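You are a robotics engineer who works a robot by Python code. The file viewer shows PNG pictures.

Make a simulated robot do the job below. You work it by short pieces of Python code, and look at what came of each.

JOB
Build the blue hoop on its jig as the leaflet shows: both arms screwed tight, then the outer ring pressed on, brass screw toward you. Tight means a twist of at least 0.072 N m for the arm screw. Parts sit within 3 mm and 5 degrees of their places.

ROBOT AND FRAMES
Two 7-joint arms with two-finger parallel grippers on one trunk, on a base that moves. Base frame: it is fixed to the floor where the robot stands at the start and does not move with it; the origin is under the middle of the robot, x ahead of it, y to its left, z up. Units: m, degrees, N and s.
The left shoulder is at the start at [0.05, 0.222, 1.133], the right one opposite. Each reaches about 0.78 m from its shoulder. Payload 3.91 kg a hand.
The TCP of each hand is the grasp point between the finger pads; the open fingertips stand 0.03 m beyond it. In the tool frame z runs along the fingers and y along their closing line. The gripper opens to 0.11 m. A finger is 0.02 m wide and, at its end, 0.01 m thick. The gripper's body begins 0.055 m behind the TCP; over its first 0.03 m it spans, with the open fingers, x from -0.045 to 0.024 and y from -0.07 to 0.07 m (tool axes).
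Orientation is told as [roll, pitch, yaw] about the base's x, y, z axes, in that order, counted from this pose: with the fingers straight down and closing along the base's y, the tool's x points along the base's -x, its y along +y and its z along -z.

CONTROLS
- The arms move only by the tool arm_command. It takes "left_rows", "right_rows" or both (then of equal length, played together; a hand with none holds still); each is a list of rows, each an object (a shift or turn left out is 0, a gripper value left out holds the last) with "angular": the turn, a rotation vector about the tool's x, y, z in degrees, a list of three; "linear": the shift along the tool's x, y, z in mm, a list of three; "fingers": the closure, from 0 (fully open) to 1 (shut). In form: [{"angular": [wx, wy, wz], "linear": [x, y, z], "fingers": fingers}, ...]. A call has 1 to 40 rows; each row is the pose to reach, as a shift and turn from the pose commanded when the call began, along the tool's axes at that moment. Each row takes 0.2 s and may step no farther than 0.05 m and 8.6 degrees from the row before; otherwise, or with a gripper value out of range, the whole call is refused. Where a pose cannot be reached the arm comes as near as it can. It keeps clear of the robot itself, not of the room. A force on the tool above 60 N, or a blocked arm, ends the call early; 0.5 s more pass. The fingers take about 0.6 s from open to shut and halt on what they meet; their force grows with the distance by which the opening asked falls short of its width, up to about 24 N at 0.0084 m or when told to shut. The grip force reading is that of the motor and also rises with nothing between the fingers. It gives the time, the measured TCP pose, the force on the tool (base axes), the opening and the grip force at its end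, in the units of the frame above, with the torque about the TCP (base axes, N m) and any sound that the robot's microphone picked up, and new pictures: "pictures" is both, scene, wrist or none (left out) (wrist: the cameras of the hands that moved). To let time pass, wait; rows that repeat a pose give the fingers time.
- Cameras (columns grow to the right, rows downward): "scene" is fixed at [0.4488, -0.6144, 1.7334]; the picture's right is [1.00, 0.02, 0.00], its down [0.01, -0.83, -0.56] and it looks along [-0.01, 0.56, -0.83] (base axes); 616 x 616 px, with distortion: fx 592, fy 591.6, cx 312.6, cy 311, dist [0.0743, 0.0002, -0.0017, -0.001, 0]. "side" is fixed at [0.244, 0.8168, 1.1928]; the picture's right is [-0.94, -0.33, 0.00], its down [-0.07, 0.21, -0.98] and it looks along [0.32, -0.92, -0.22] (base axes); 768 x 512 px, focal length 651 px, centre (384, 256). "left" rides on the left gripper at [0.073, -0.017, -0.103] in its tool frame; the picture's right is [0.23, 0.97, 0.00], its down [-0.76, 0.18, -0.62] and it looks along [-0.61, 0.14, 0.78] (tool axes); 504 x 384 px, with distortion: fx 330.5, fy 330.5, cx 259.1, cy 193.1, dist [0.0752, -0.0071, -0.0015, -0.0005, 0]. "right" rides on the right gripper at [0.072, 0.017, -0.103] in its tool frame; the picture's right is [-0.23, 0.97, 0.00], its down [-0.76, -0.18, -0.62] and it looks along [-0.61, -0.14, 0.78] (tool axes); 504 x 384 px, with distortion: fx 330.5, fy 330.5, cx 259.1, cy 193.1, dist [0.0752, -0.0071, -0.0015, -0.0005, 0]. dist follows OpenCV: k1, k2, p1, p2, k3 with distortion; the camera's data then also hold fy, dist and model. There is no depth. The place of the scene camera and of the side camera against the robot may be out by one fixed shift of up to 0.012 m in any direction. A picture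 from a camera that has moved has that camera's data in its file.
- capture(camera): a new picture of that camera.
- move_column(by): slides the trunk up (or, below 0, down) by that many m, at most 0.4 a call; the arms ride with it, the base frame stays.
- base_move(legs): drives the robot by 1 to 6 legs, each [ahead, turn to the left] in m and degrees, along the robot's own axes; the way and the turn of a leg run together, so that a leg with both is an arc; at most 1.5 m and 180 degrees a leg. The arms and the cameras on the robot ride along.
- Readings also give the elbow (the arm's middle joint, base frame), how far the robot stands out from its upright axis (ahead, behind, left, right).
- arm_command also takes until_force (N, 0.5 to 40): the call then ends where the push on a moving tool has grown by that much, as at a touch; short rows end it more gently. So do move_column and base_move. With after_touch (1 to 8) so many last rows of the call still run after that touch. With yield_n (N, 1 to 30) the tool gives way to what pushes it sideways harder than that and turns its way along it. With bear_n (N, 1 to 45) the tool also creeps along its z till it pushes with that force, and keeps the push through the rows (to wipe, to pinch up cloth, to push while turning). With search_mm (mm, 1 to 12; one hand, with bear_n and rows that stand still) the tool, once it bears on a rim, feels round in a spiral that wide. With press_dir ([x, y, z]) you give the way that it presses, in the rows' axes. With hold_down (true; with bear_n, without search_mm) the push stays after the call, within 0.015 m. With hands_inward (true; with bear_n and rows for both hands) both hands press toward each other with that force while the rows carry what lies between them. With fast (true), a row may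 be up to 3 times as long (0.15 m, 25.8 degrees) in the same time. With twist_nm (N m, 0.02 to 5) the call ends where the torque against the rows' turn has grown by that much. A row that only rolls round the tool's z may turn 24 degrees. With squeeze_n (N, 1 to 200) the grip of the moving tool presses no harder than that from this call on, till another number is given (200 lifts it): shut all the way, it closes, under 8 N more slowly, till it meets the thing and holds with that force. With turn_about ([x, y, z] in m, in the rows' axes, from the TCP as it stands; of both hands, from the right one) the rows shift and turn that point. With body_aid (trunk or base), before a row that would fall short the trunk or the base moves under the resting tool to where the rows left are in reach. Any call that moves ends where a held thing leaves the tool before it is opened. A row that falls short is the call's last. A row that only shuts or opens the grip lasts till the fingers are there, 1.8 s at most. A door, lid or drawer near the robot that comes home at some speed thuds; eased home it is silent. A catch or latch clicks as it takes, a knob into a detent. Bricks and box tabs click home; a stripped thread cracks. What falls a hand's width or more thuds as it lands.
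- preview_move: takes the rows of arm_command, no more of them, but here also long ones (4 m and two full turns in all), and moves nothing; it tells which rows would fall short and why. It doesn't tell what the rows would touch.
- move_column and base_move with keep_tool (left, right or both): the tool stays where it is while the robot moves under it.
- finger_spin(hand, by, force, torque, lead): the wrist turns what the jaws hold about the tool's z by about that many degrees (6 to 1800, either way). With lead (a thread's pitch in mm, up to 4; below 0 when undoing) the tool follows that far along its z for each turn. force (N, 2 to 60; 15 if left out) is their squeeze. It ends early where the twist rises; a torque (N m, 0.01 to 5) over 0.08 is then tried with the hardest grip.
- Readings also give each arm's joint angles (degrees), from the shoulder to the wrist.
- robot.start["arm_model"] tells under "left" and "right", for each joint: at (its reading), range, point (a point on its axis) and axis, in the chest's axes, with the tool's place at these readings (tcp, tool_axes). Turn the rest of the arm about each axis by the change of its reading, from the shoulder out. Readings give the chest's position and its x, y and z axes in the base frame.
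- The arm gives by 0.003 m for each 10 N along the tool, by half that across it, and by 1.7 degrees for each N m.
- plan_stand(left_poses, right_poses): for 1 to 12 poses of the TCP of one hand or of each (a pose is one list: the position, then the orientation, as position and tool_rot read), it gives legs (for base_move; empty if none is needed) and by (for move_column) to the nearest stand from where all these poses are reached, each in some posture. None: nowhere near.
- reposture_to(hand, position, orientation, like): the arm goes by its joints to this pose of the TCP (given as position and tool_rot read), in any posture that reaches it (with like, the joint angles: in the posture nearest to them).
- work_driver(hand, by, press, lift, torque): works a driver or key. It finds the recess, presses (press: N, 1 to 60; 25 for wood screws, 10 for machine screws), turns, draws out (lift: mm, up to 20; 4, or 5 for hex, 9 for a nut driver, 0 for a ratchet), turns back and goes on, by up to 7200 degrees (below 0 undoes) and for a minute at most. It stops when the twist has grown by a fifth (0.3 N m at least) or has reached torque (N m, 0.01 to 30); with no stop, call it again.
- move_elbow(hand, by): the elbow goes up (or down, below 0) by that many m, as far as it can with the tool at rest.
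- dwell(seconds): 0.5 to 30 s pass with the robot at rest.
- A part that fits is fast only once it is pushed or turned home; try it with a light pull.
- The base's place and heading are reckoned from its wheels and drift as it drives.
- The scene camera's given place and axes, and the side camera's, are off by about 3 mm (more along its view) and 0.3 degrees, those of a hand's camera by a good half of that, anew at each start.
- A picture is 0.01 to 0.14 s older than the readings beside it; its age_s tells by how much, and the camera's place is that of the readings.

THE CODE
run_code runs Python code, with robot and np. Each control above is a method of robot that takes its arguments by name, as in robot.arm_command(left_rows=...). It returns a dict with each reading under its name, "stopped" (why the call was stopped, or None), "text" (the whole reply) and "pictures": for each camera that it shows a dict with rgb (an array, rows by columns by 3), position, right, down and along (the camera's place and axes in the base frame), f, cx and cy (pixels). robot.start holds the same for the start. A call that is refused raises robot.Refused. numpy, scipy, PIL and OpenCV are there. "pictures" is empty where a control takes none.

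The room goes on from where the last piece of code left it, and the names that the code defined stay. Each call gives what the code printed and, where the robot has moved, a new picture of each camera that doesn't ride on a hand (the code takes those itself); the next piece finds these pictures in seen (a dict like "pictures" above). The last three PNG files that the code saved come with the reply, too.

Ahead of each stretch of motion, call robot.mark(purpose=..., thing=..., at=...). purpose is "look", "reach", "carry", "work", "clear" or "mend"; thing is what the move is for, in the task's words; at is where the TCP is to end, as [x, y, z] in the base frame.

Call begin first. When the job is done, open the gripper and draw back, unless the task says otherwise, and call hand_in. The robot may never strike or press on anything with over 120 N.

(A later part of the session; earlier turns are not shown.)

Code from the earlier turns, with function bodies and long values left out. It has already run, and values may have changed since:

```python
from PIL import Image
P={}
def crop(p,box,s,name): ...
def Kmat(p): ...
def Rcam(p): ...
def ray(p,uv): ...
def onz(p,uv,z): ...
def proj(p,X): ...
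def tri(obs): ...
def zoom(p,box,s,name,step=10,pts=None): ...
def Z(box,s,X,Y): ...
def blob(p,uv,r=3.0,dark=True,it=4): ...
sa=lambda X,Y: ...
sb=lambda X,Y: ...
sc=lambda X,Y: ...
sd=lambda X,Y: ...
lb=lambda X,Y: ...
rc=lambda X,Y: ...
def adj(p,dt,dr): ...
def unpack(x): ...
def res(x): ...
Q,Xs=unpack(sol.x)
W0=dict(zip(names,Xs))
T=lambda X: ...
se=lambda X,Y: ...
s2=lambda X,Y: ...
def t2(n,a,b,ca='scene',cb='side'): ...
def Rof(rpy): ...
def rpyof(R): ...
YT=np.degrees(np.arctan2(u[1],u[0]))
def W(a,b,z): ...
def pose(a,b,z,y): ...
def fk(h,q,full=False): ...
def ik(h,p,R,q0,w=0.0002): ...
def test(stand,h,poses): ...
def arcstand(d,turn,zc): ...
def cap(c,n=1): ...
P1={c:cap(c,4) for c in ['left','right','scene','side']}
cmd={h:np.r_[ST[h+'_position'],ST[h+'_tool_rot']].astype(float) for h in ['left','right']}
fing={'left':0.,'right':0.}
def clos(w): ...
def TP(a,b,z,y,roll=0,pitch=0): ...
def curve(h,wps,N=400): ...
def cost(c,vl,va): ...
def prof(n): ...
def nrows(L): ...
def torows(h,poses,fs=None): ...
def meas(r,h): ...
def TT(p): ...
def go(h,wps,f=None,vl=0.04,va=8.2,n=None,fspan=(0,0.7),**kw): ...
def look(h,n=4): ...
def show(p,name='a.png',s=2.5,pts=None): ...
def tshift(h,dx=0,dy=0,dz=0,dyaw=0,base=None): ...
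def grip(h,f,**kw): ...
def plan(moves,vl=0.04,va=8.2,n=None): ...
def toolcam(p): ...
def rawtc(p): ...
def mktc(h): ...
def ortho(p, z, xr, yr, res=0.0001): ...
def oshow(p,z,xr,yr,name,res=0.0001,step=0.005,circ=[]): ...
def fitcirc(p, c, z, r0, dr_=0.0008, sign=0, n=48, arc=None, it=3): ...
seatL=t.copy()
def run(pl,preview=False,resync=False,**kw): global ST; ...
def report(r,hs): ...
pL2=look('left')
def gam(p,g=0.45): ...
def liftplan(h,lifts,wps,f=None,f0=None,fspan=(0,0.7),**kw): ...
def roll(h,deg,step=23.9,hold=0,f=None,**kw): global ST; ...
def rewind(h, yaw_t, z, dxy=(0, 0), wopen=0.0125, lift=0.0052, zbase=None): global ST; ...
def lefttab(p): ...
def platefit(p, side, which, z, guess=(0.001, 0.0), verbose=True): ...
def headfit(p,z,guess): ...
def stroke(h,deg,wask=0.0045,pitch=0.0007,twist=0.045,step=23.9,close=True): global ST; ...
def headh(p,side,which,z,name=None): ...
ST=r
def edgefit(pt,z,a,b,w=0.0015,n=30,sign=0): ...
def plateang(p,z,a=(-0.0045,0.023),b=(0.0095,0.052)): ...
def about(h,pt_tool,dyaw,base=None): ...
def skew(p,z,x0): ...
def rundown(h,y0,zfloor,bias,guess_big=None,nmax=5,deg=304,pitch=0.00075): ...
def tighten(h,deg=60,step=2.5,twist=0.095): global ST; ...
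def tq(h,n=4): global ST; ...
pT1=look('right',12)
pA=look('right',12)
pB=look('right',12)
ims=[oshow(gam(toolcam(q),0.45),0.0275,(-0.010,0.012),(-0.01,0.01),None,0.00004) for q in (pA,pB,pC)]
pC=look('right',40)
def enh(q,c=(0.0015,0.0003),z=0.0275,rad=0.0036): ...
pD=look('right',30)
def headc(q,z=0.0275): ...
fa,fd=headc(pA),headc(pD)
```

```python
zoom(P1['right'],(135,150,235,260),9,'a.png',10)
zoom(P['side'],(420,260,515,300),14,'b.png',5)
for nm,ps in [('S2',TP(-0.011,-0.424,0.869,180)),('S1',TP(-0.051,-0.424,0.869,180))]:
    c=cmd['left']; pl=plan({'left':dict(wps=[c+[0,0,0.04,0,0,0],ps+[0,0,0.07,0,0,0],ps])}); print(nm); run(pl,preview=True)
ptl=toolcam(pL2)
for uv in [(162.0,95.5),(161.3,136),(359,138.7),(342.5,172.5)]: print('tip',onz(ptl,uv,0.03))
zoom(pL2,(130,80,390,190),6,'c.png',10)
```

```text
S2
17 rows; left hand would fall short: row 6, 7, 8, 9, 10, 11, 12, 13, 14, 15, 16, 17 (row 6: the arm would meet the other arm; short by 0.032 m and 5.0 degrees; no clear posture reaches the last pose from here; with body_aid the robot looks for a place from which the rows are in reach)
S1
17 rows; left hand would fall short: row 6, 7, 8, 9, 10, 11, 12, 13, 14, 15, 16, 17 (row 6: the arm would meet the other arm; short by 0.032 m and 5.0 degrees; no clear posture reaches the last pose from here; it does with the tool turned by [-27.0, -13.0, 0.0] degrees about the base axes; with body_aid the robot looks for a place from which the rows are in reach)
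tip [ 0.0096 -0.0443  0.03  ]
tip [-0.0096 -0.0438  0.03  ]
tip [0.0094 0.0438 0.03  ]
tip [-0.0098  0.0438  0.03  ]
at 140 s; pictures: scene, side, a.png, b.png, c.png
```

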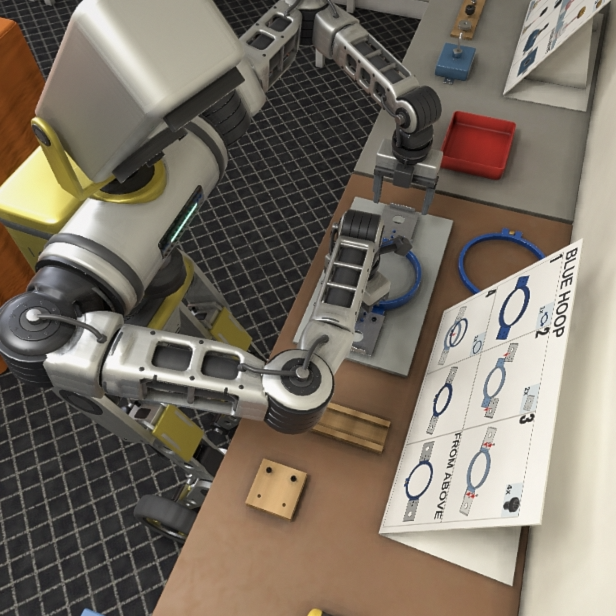

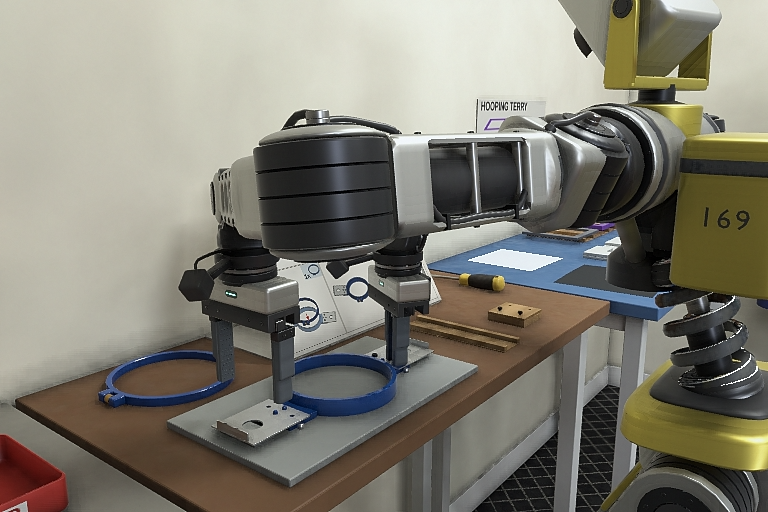

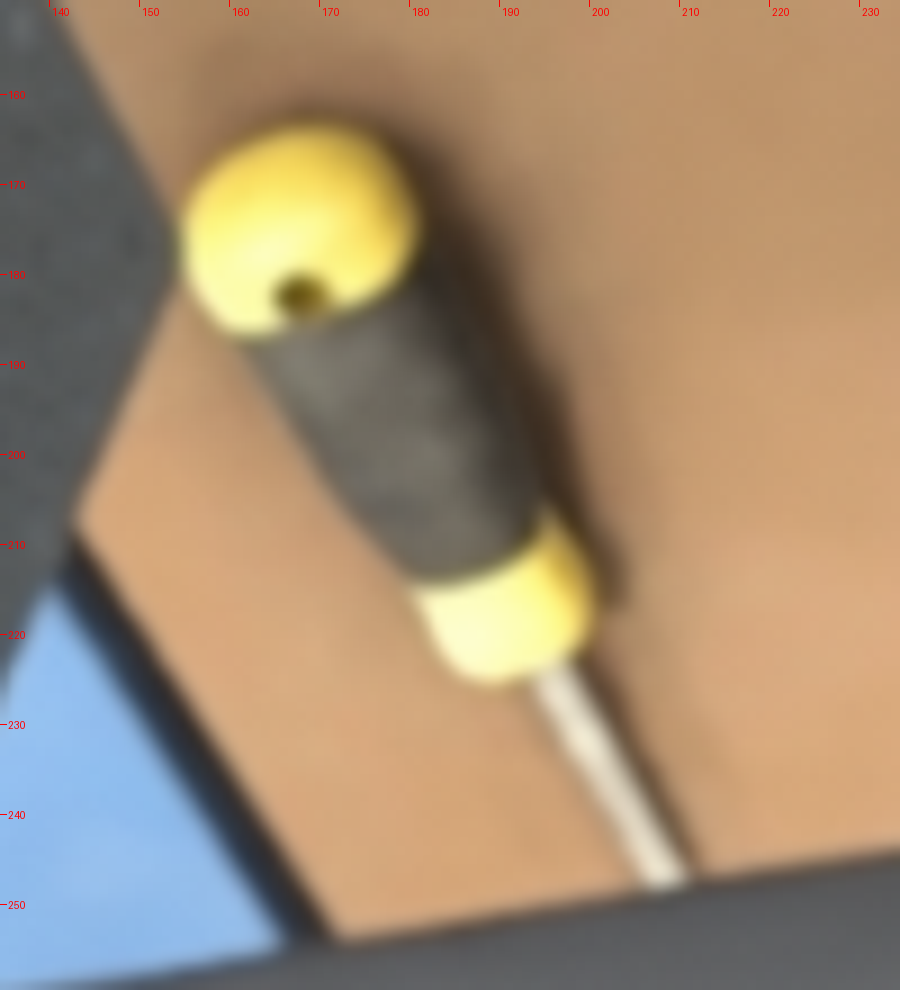

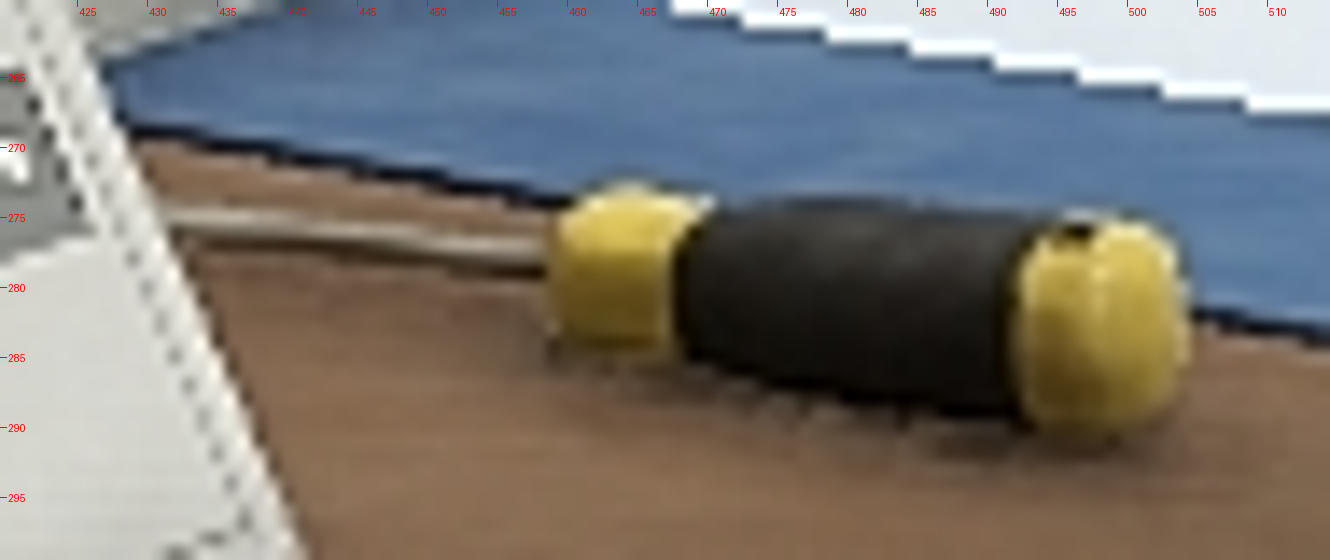

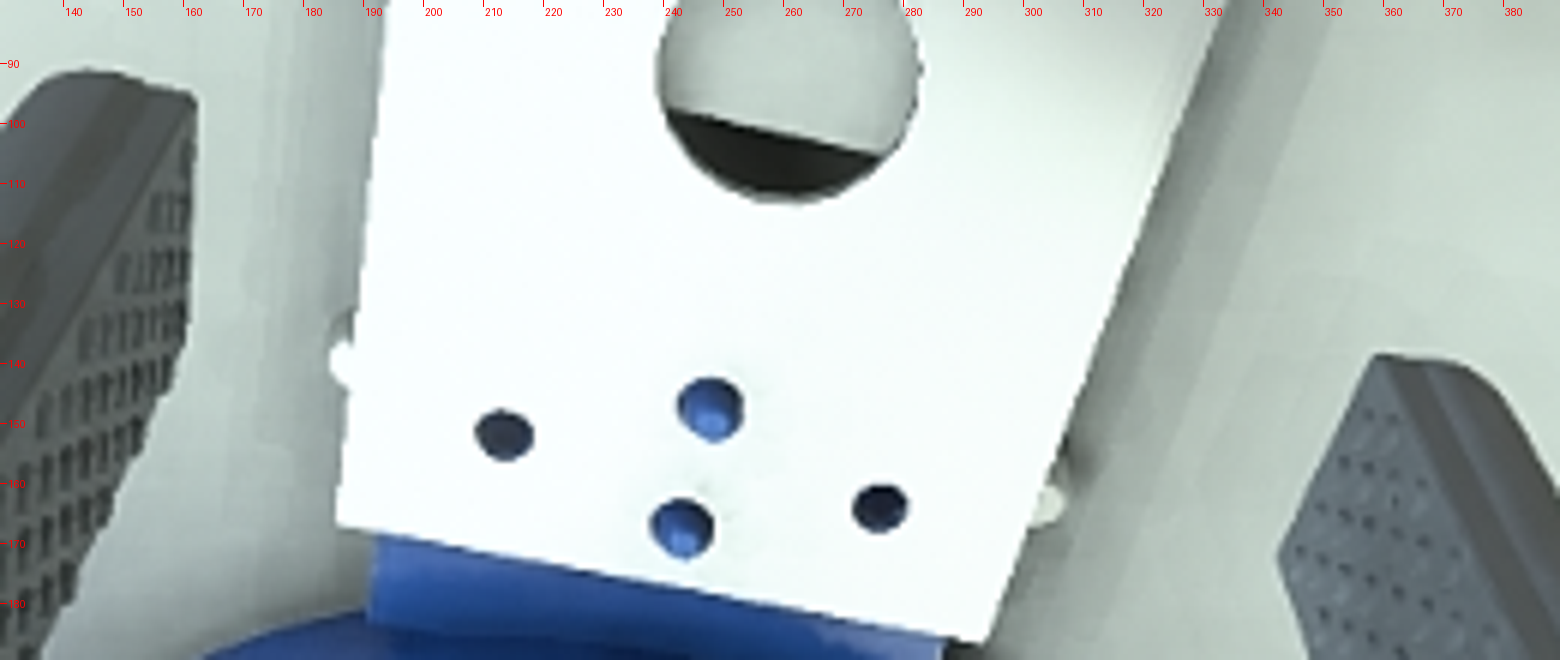

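```python
pr1=adj(P1['right'],np.array([-0.001,0,0]),np.zeros(3))
Db,e=tri([(pr1,(167.5,175)),(Q['side'],(498.3,283))]); print(T(Db),e)
Dc,e=tri([(pr1,(191,217)),(Q['side'],(463.5,279))]); print(T(Dc),e)
Ds=onz(pr1,(208.5,248),Dc[2]); print(T(Ds),T(onz(Q['side'],(432,275.3),Dc[2])))
dd=(Ds-Db); dd[2]=0; dd/=np.linalg.norm(dd); yD=np.degrees(np.arctan2(dd[1],dd[0])); print('driver yaw',yD-YT)
gD=Db+dd*0.062
hovD=np.r_[gD[:2],0.915,0,0,yD]
cR=cmd['right']; cL=cmd['left']
s2=W0['S2']+[0.001,0.001,0]; hovS2=np.r_[s2[:2],0.884,0,0,YT+180]
def both():
    pre=np.array([cR+[0,0,z,0,0,0] for z in (0.004,0.012)]); cmd['right']=pre[-1].copy()
    try:
        pl=plan({'right':dict(wps=[cR+[0,0,0.06,0,0,5],hovD+[0,0.03,0.06,0,0,-10],hovD],f=clos(0.055),fspan=(0.1,0.6)),
             'left':dict(wps=[cL+[0,-0.02,0.03,0,0,0],hovS2+[0,0.03,0.055,0,0,5],hovS2],f=clos(0.02),delay=2)})
    finally: cmd['right']=cR
    return {'right':(np.vstack([pre,pl['right'][0]]),np.r_[[fing['right']]*2,pl['right'][1]]),'left':(np.vstack([[cL,cL],pl['left'][0]]),np.r_[[fing['left']]*2,pl['left'][1]])}
pl=both(); run(pl,preview=True)
for a,b in zip(pl['left'][0][::2],pl['right'][0][::2]): print(TT(a)[[0,1,2,5]],TT(b)[[0,1,2,5]])
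```

```text
[ 0.0816 -0.5898  0.8394] [np.float64(0.9), np.float64(0.9)]
[ 0.1655 -0.5902  0.8343] [np.float64(0.2), np.float64(0.2)]
[ 0.2371 -0.5878  0.8343] [ 0.2373 -0.575   0.8343]
driver yaw 0.7325066833808513
21 rows; every row is in reach
[ -0.0017   0.144    0.9133 270.63  ] [  -0.0171   -0.1038    0.8741 -120.    ]
[ -0.0017   0.144    0.9133 270.63  ] [  -0.0159   -0.1075    0.8938 -117.9642]
[ -0.0001   0.133    0.9215 269.6773] [  -0.0009   -0.1528    0.9211 -105.0858]
[  0.0001   0.0646   0.9353 259.8771] [  0.018   -0.21     0.9357 -90.9195]
[ -0.0023  -0.0123   0.94   247.7514] [  0.0377  -0.2695   0.9453 -76.7531]
[ -0.0055  -0.0893   0.9413 235.2564] [  0.0577  -0.3303   0.9523 -62.5867]
[ -0.0091  -0.1662   0.9407 222.5871] [  0.0779  -0.3912   0.9572 -48.4204]
[ -0.0122  -0.2431   0.9373 209.8868] [  0.0978  -0.4514   0.9586 -34.254 ]
[ -0.0143  -0.3197   0.9288 197.2191] [  0.1173  -0.5102   0.9544 -20.0877]
[ -0.0139  -0.3937   0.9083 184.8967] [ 0.1359 -0.5662  0.9378 -5.9213]
[ -0.0104  -0.4225   0.884  180.    ] [ 0.1436 -0.589   0.915   0.7325]
at 140 s; pictures: scene, side
```

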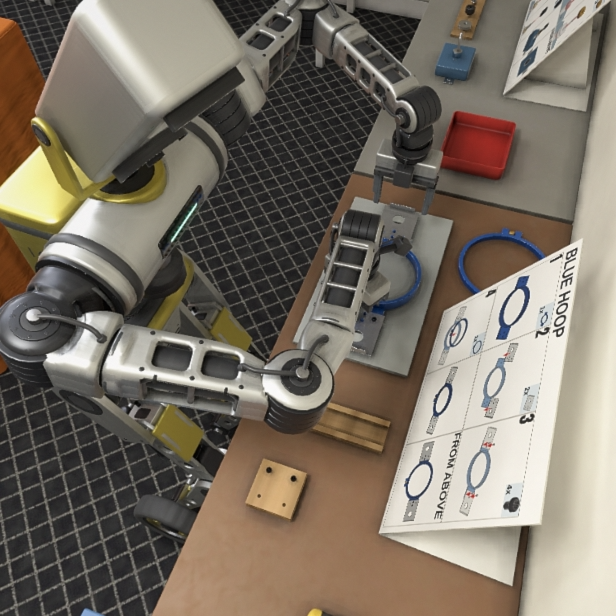

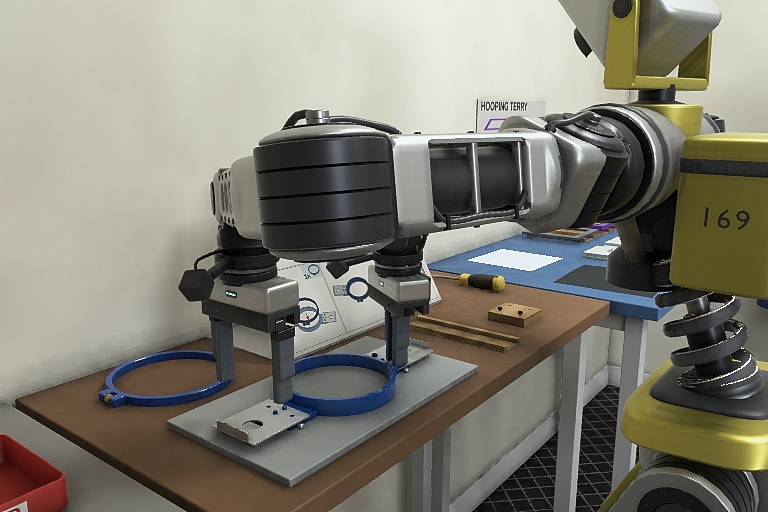

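```python
hRn2=cmd['right'].copy()
robot.mark(purpose="reach",thing="third arm screw in the block",at=[float(s2[0]),float(s2[1]),0.869])
r=run(pl)
pS3=look('left',8); pDr=look('right',8)
show(pDr,'b.png',s=2.5)
oshow(gam(toolcam(pS3),0.7),0.0425,(-0.06,0.035),(-0.035,0.065),'a.png',0.00008,circ=[(-0.0001,-0.0001,0.0042)])
```

```text
right at [ 0.1461 -0.5891  0.9102  0.1     0.3     0.7995] err mm [ 2.4 -0.9 -4.8] F [0.7, -0.9, 0.5] Tq [0.0, 0.0, -0.02] w 0.0551 g 0.3 q [82.0, 55.8, -84.5, 82.0, -94.0, 88.5, -155.9]
left at [ -0.013   -0.4228   0.8843   0.1      0.     179.7995] err mm [-2.5  0.6  0.3] F [-0.3, -0.2, -0.2] Tq [0.01, 0.01, -0.01] w 0.0198 g 0.1 q [92.5, -21.3, -104.9, 70.7, -82.5, 75.8, 91.7]
t 144.7 | left joints allow a turn about the tool's z of: [260.0, -80.0] / right joints allow a turn about the tool's z of: [330.0, -10.0]
at 145 s; pictures: scene, side, b.png, a.png
```

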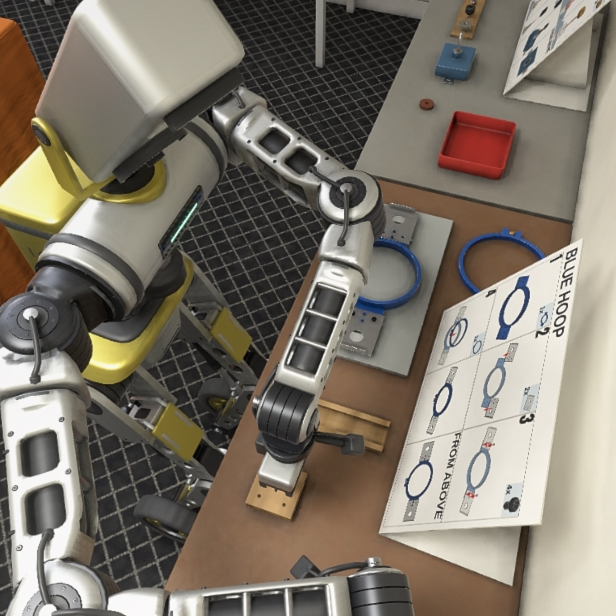

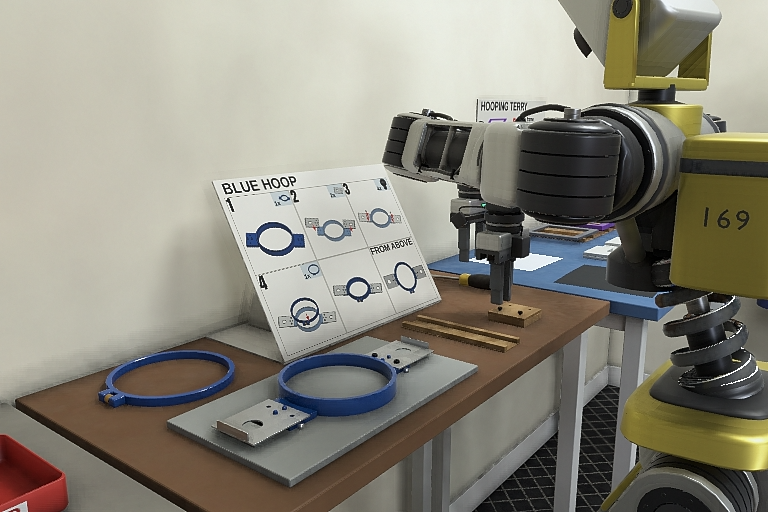

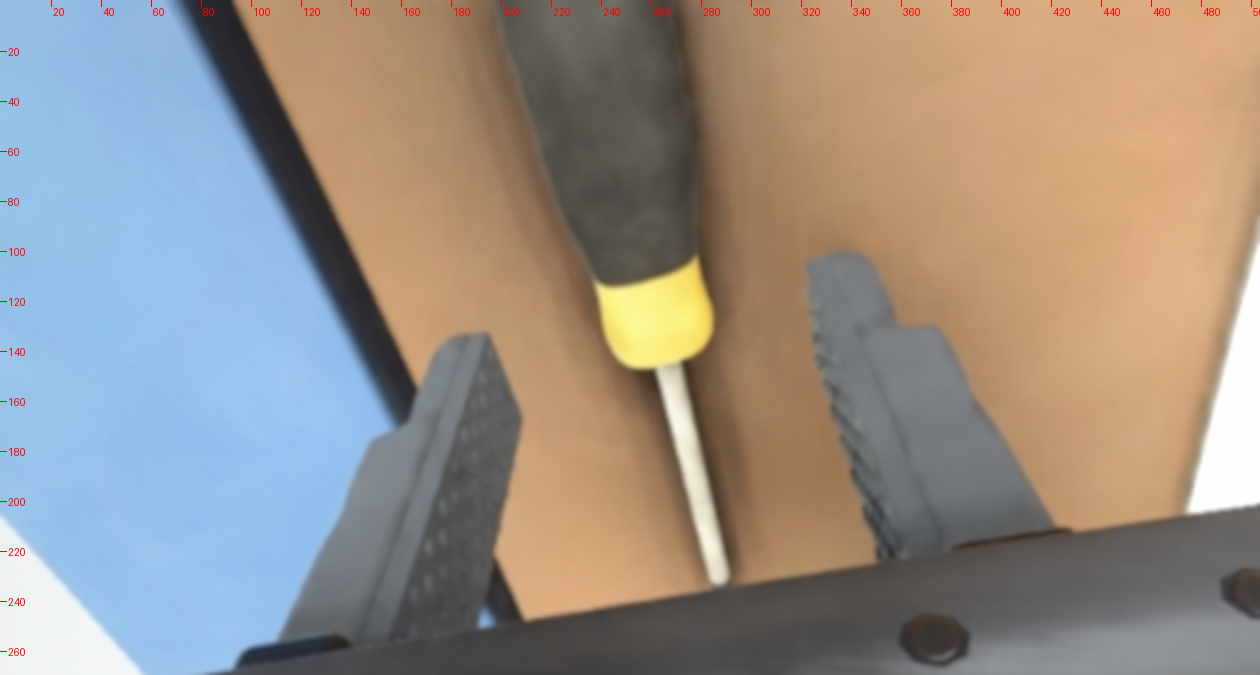

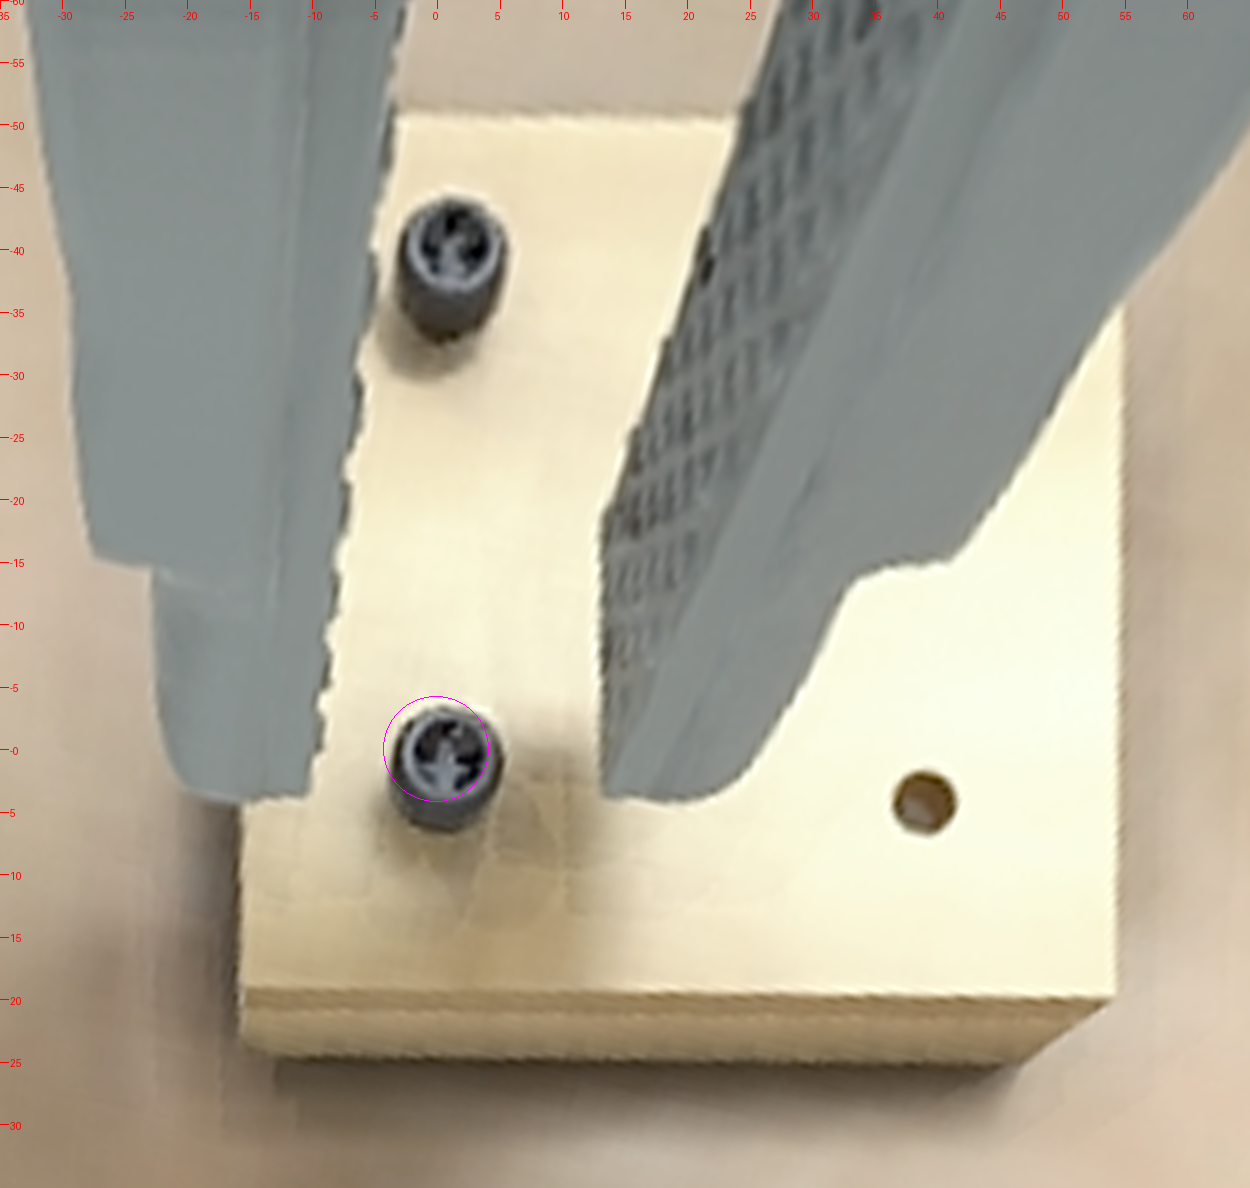

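```python
cmd['right']=meas(ST,'right')
t=tshift('left',0.002,0.00085,0.0137)
r=go('left',[t+[0,0,0.006,0,0,0],t],vl=0.007,f=clos(0.015),until_force=4)
p=look('left',8); pt=toolcam(p)
F=np.array([fitcirc(pt,c_,0.028,0.0047,0.0012,sign=1) for c_ in [(0,0),(-0.040,0.0005)]])*1000; print(F,np.linalg.norm(F[0,:2]-F[1,:2]))
oshow(gam(pt,0.7),0.028,(-0.055,0.03),(-0.025,0.06),'a.png',0.00007,circ=[(-0.0001,-0.0001,0.0042)])
```

```text
left at [ -0.0097  -0.4225   0.8702   0.1     -0.1    179.8995] err mm [-1.   1.2 -0.1] F [-0.3, 0.4, 0.0] Tq [-0.01, 0.0, 0.03] w 0.0149 g 0.1 q [90.9, -21.9, -106.2, 69.0, -83.2, 74.8, 90.8]
t 145.9 | left joints allow a turn about the tool's z of: [260.0, -80.0]
[[ -0.8838  -0.0566   4.9125   0.3536]
 [-40.8514  -0.063    5.2786   0.3833]] 39.96764697280537
at 146 s; pictures: scene, side, a.png
```

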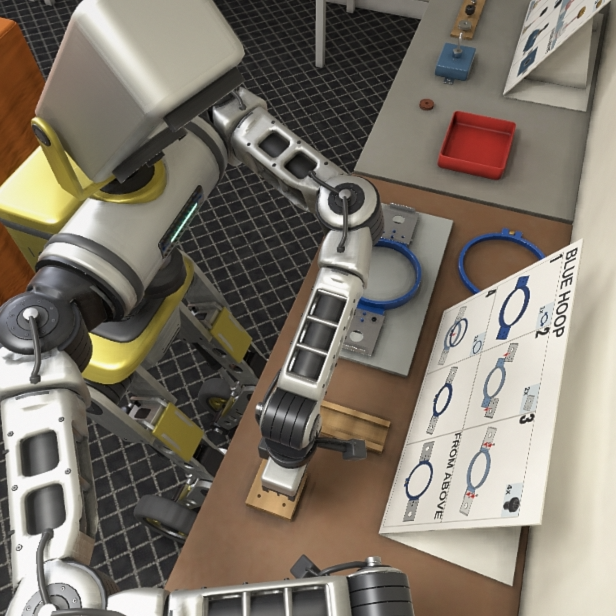

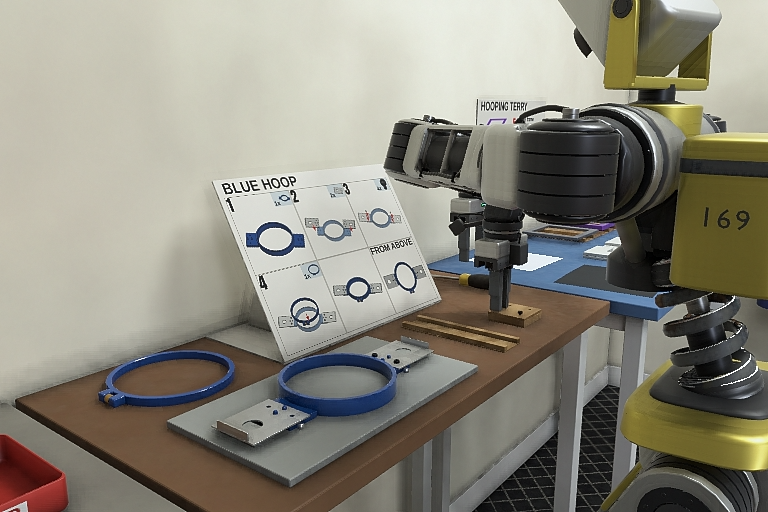

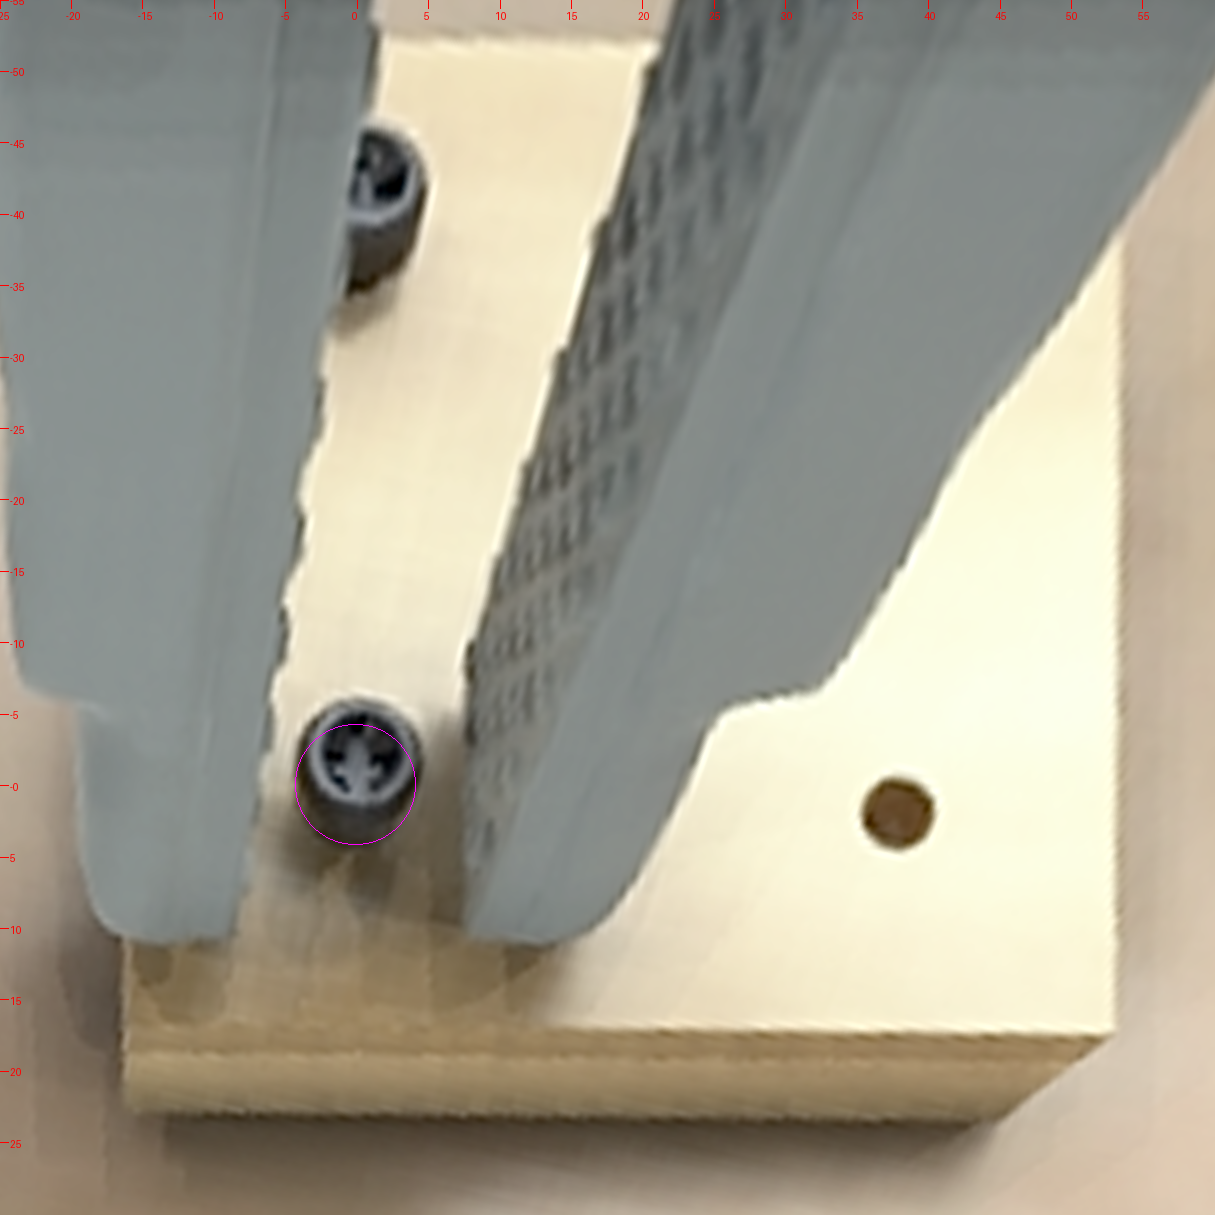

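```python
t=tshift('left',-0.0007,0,0.0001)
r=run({'left':(np.array([t,t,t]),[fing['left'],fing['left'],1.0])})
pickL=cmd['left'].copy()
pG3=look('left',8)
oshow(gam(toolcam(pG3),0.6),0.028,(-0.016,0.02),(-0.025,0.025),'b.png',0.00005,circ=[(-0.0001,-0.0001,0.0042)])
hLf=tshift('left',-0.0392,0.0197,0,base=seatL); hLn=tshift('left',-0.0392,-0.0203,0,base=seatL); print(TT(hLf),TT(hLn))
if 0.007<r['left_width']<0.009:
    hov=np.r_[hLf[:2],0.886,0,0,YT+298]; c=cmd['left']
    robot.mark(purpose="carry",thing="third arm screw to the left arm's far hole",at=[float(hLf[0]),float(hLf[1]),0.873])
    r=run(liftplan('left',[0.003,0.010],[c+[0,0,0.055,0,0,3],hov+[0,0,0.05,0,0,-8],hov],vl=0.045))
    pH3=look('left',8)
    oshow(gam(toolcam(pH3),0.8),0.0455,(-0.04,0.05),(-0.055,0.055),'a.png',0.00008,circ=[(-0.0001,-0.0001,0.003)])
```

```text
left at [ -0.0112  -0.4234   0.8705   0.1     -0.1    179.7995] err mm [-2.   0.7  0.3] F [0.0, 0.2, 0.1] Tq [0.01, 0.0, 0.01] w 0.008 g 24.0 q [90.9, -22.0, -106.3, 69.1, -83.2, 74.8, 90.9]
t 146.9 | left joints allow a turn about the tool's z of: [260.0, -80.0]
[  0.0185   0.105    0.8654   0.       0.     270.63  ] [ -0.0215   0.1046   0.8654   0.       0.     270.63  ]
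left at [  0.0196   0.1042   0.8847  -0.1      0.     297.5995] err mm [ 0.8 -1.2 -1.3] F [1.0, -0.3, 0.4] Tq [-0.02, -0.03, 0.03] w 0.008 g 24.4 q [108.9, 76.7, -122.9, 117.7, -92.9, 75.2, 158.9]
t 151.2 | left joints allow a turn about the tool's z of: [330.0, -10.0]
at 151 s; pictures: scene, side, b.png, a.png
```

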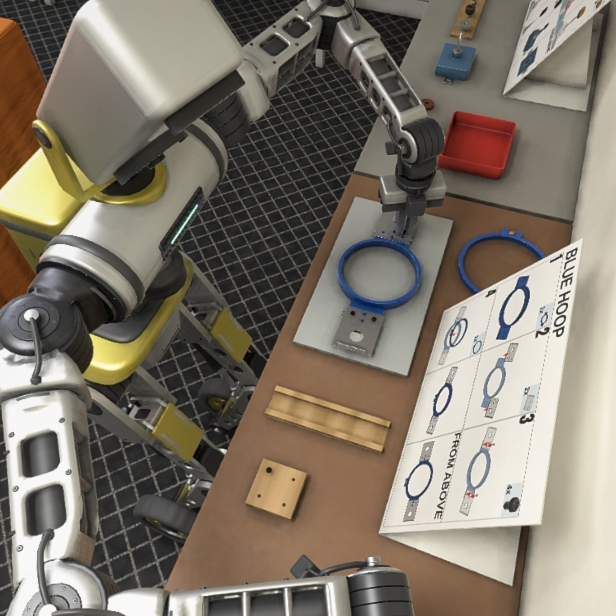

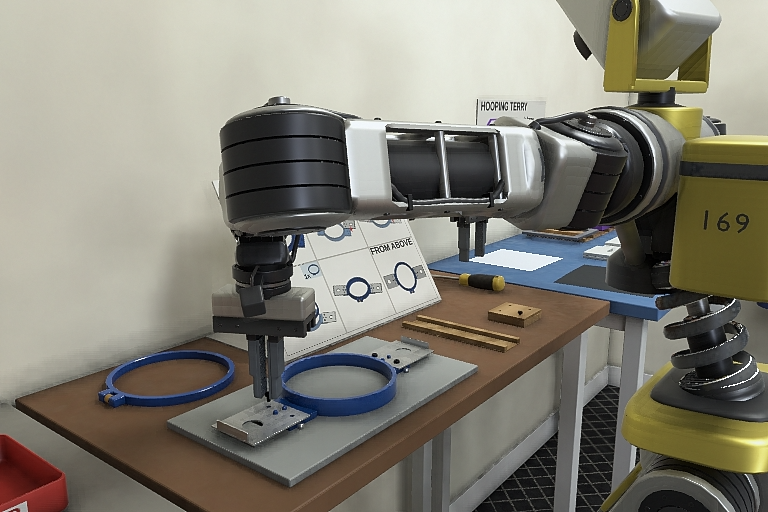

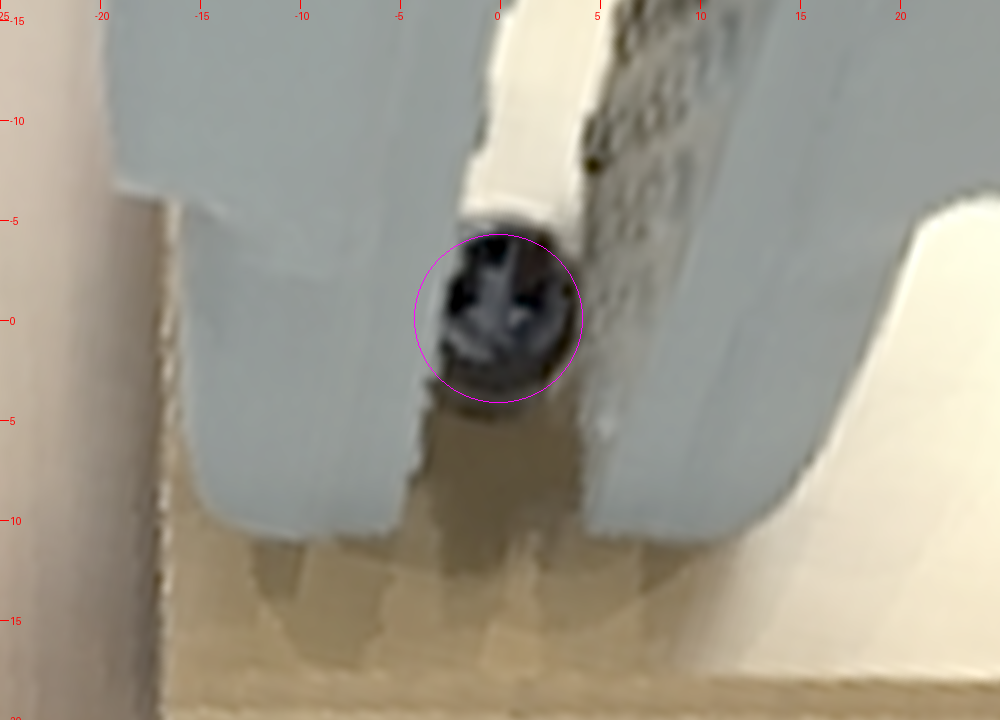

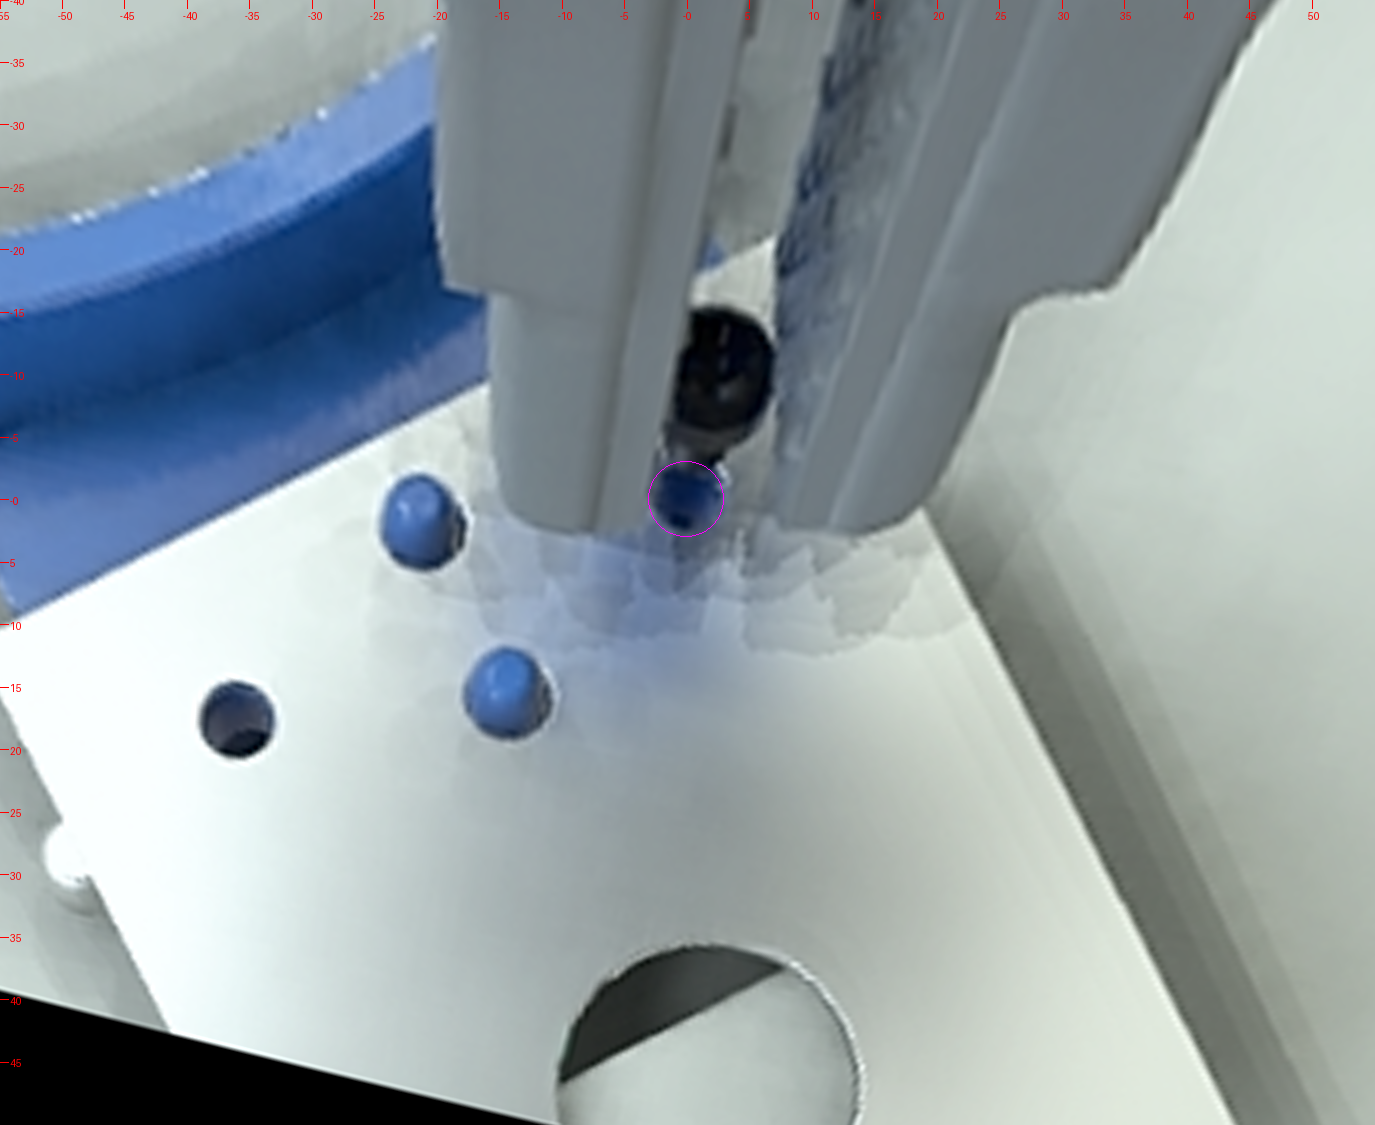

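```python
pt=toolcam(pH3); z=0.0455
F=np.array([fitcirc(pt,c_,z,r_,0.001,sign=s_,arc=a_) for c_,r_,s_,a_ in [((-0.0003,-0.0002),0.003,1,None),((0.0176,-0.036),0.003,1,None),((0.0476,0.002),0.012,0,(90,270))]])*1000; print(F,np.linalg.norm(F[0,:2]-F[1,:2]),np.linalg.norm(F[2,:2]-F[1,:2]))
t=tshift('left',-0.0001,-0.0003,0.0148)
r=go('left',[t+[0,0,0.010,0,0,0],t],vl=0.003,until_force=2.5)
p=look('left',8); z=cmd['left'][2]-0.8395
oshow(gam(toolcam(p),0.8),z,(-0.02,0.05),(-0.055,0.035),'a.png',0.00007,circ=[(-0.0001,-0.0001,0.003)])
sd8=cap('side',8); zoom(sd8,(235,375,315,435),14,'c.png',5)
```

```text
[[ -0.6579  -0.1409   2.9639   0.1896]
 [ 17.568  -36.071    3.0572   0.0251]
 [ 47.7716   1.644   12.2307   0.0503]] 40.28836326135626 48.31847739354112
left at [  0.0196   0.1057   0.873    0.2     -0.1    297.3995] err mm [1.6 0.5 0. ] F [3.9, 0.1, -1.8] Tq [0.02, -0.1, -0.01] w 0.008 g 23.7 q [107.2, 76.4, -123.3, 117.5, -94.3, 73.4, 159.3]
t 153.0 | left joints allow a turn about the tool's z of: [330.0, -10.0] / stopped in row 6 (left hand): the force on the tool changed by as much as was asked; the commanded pose now lies on the row's line, as far along as the tool got
at 153 s; pictures: scene, side, a.png, c.png
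```

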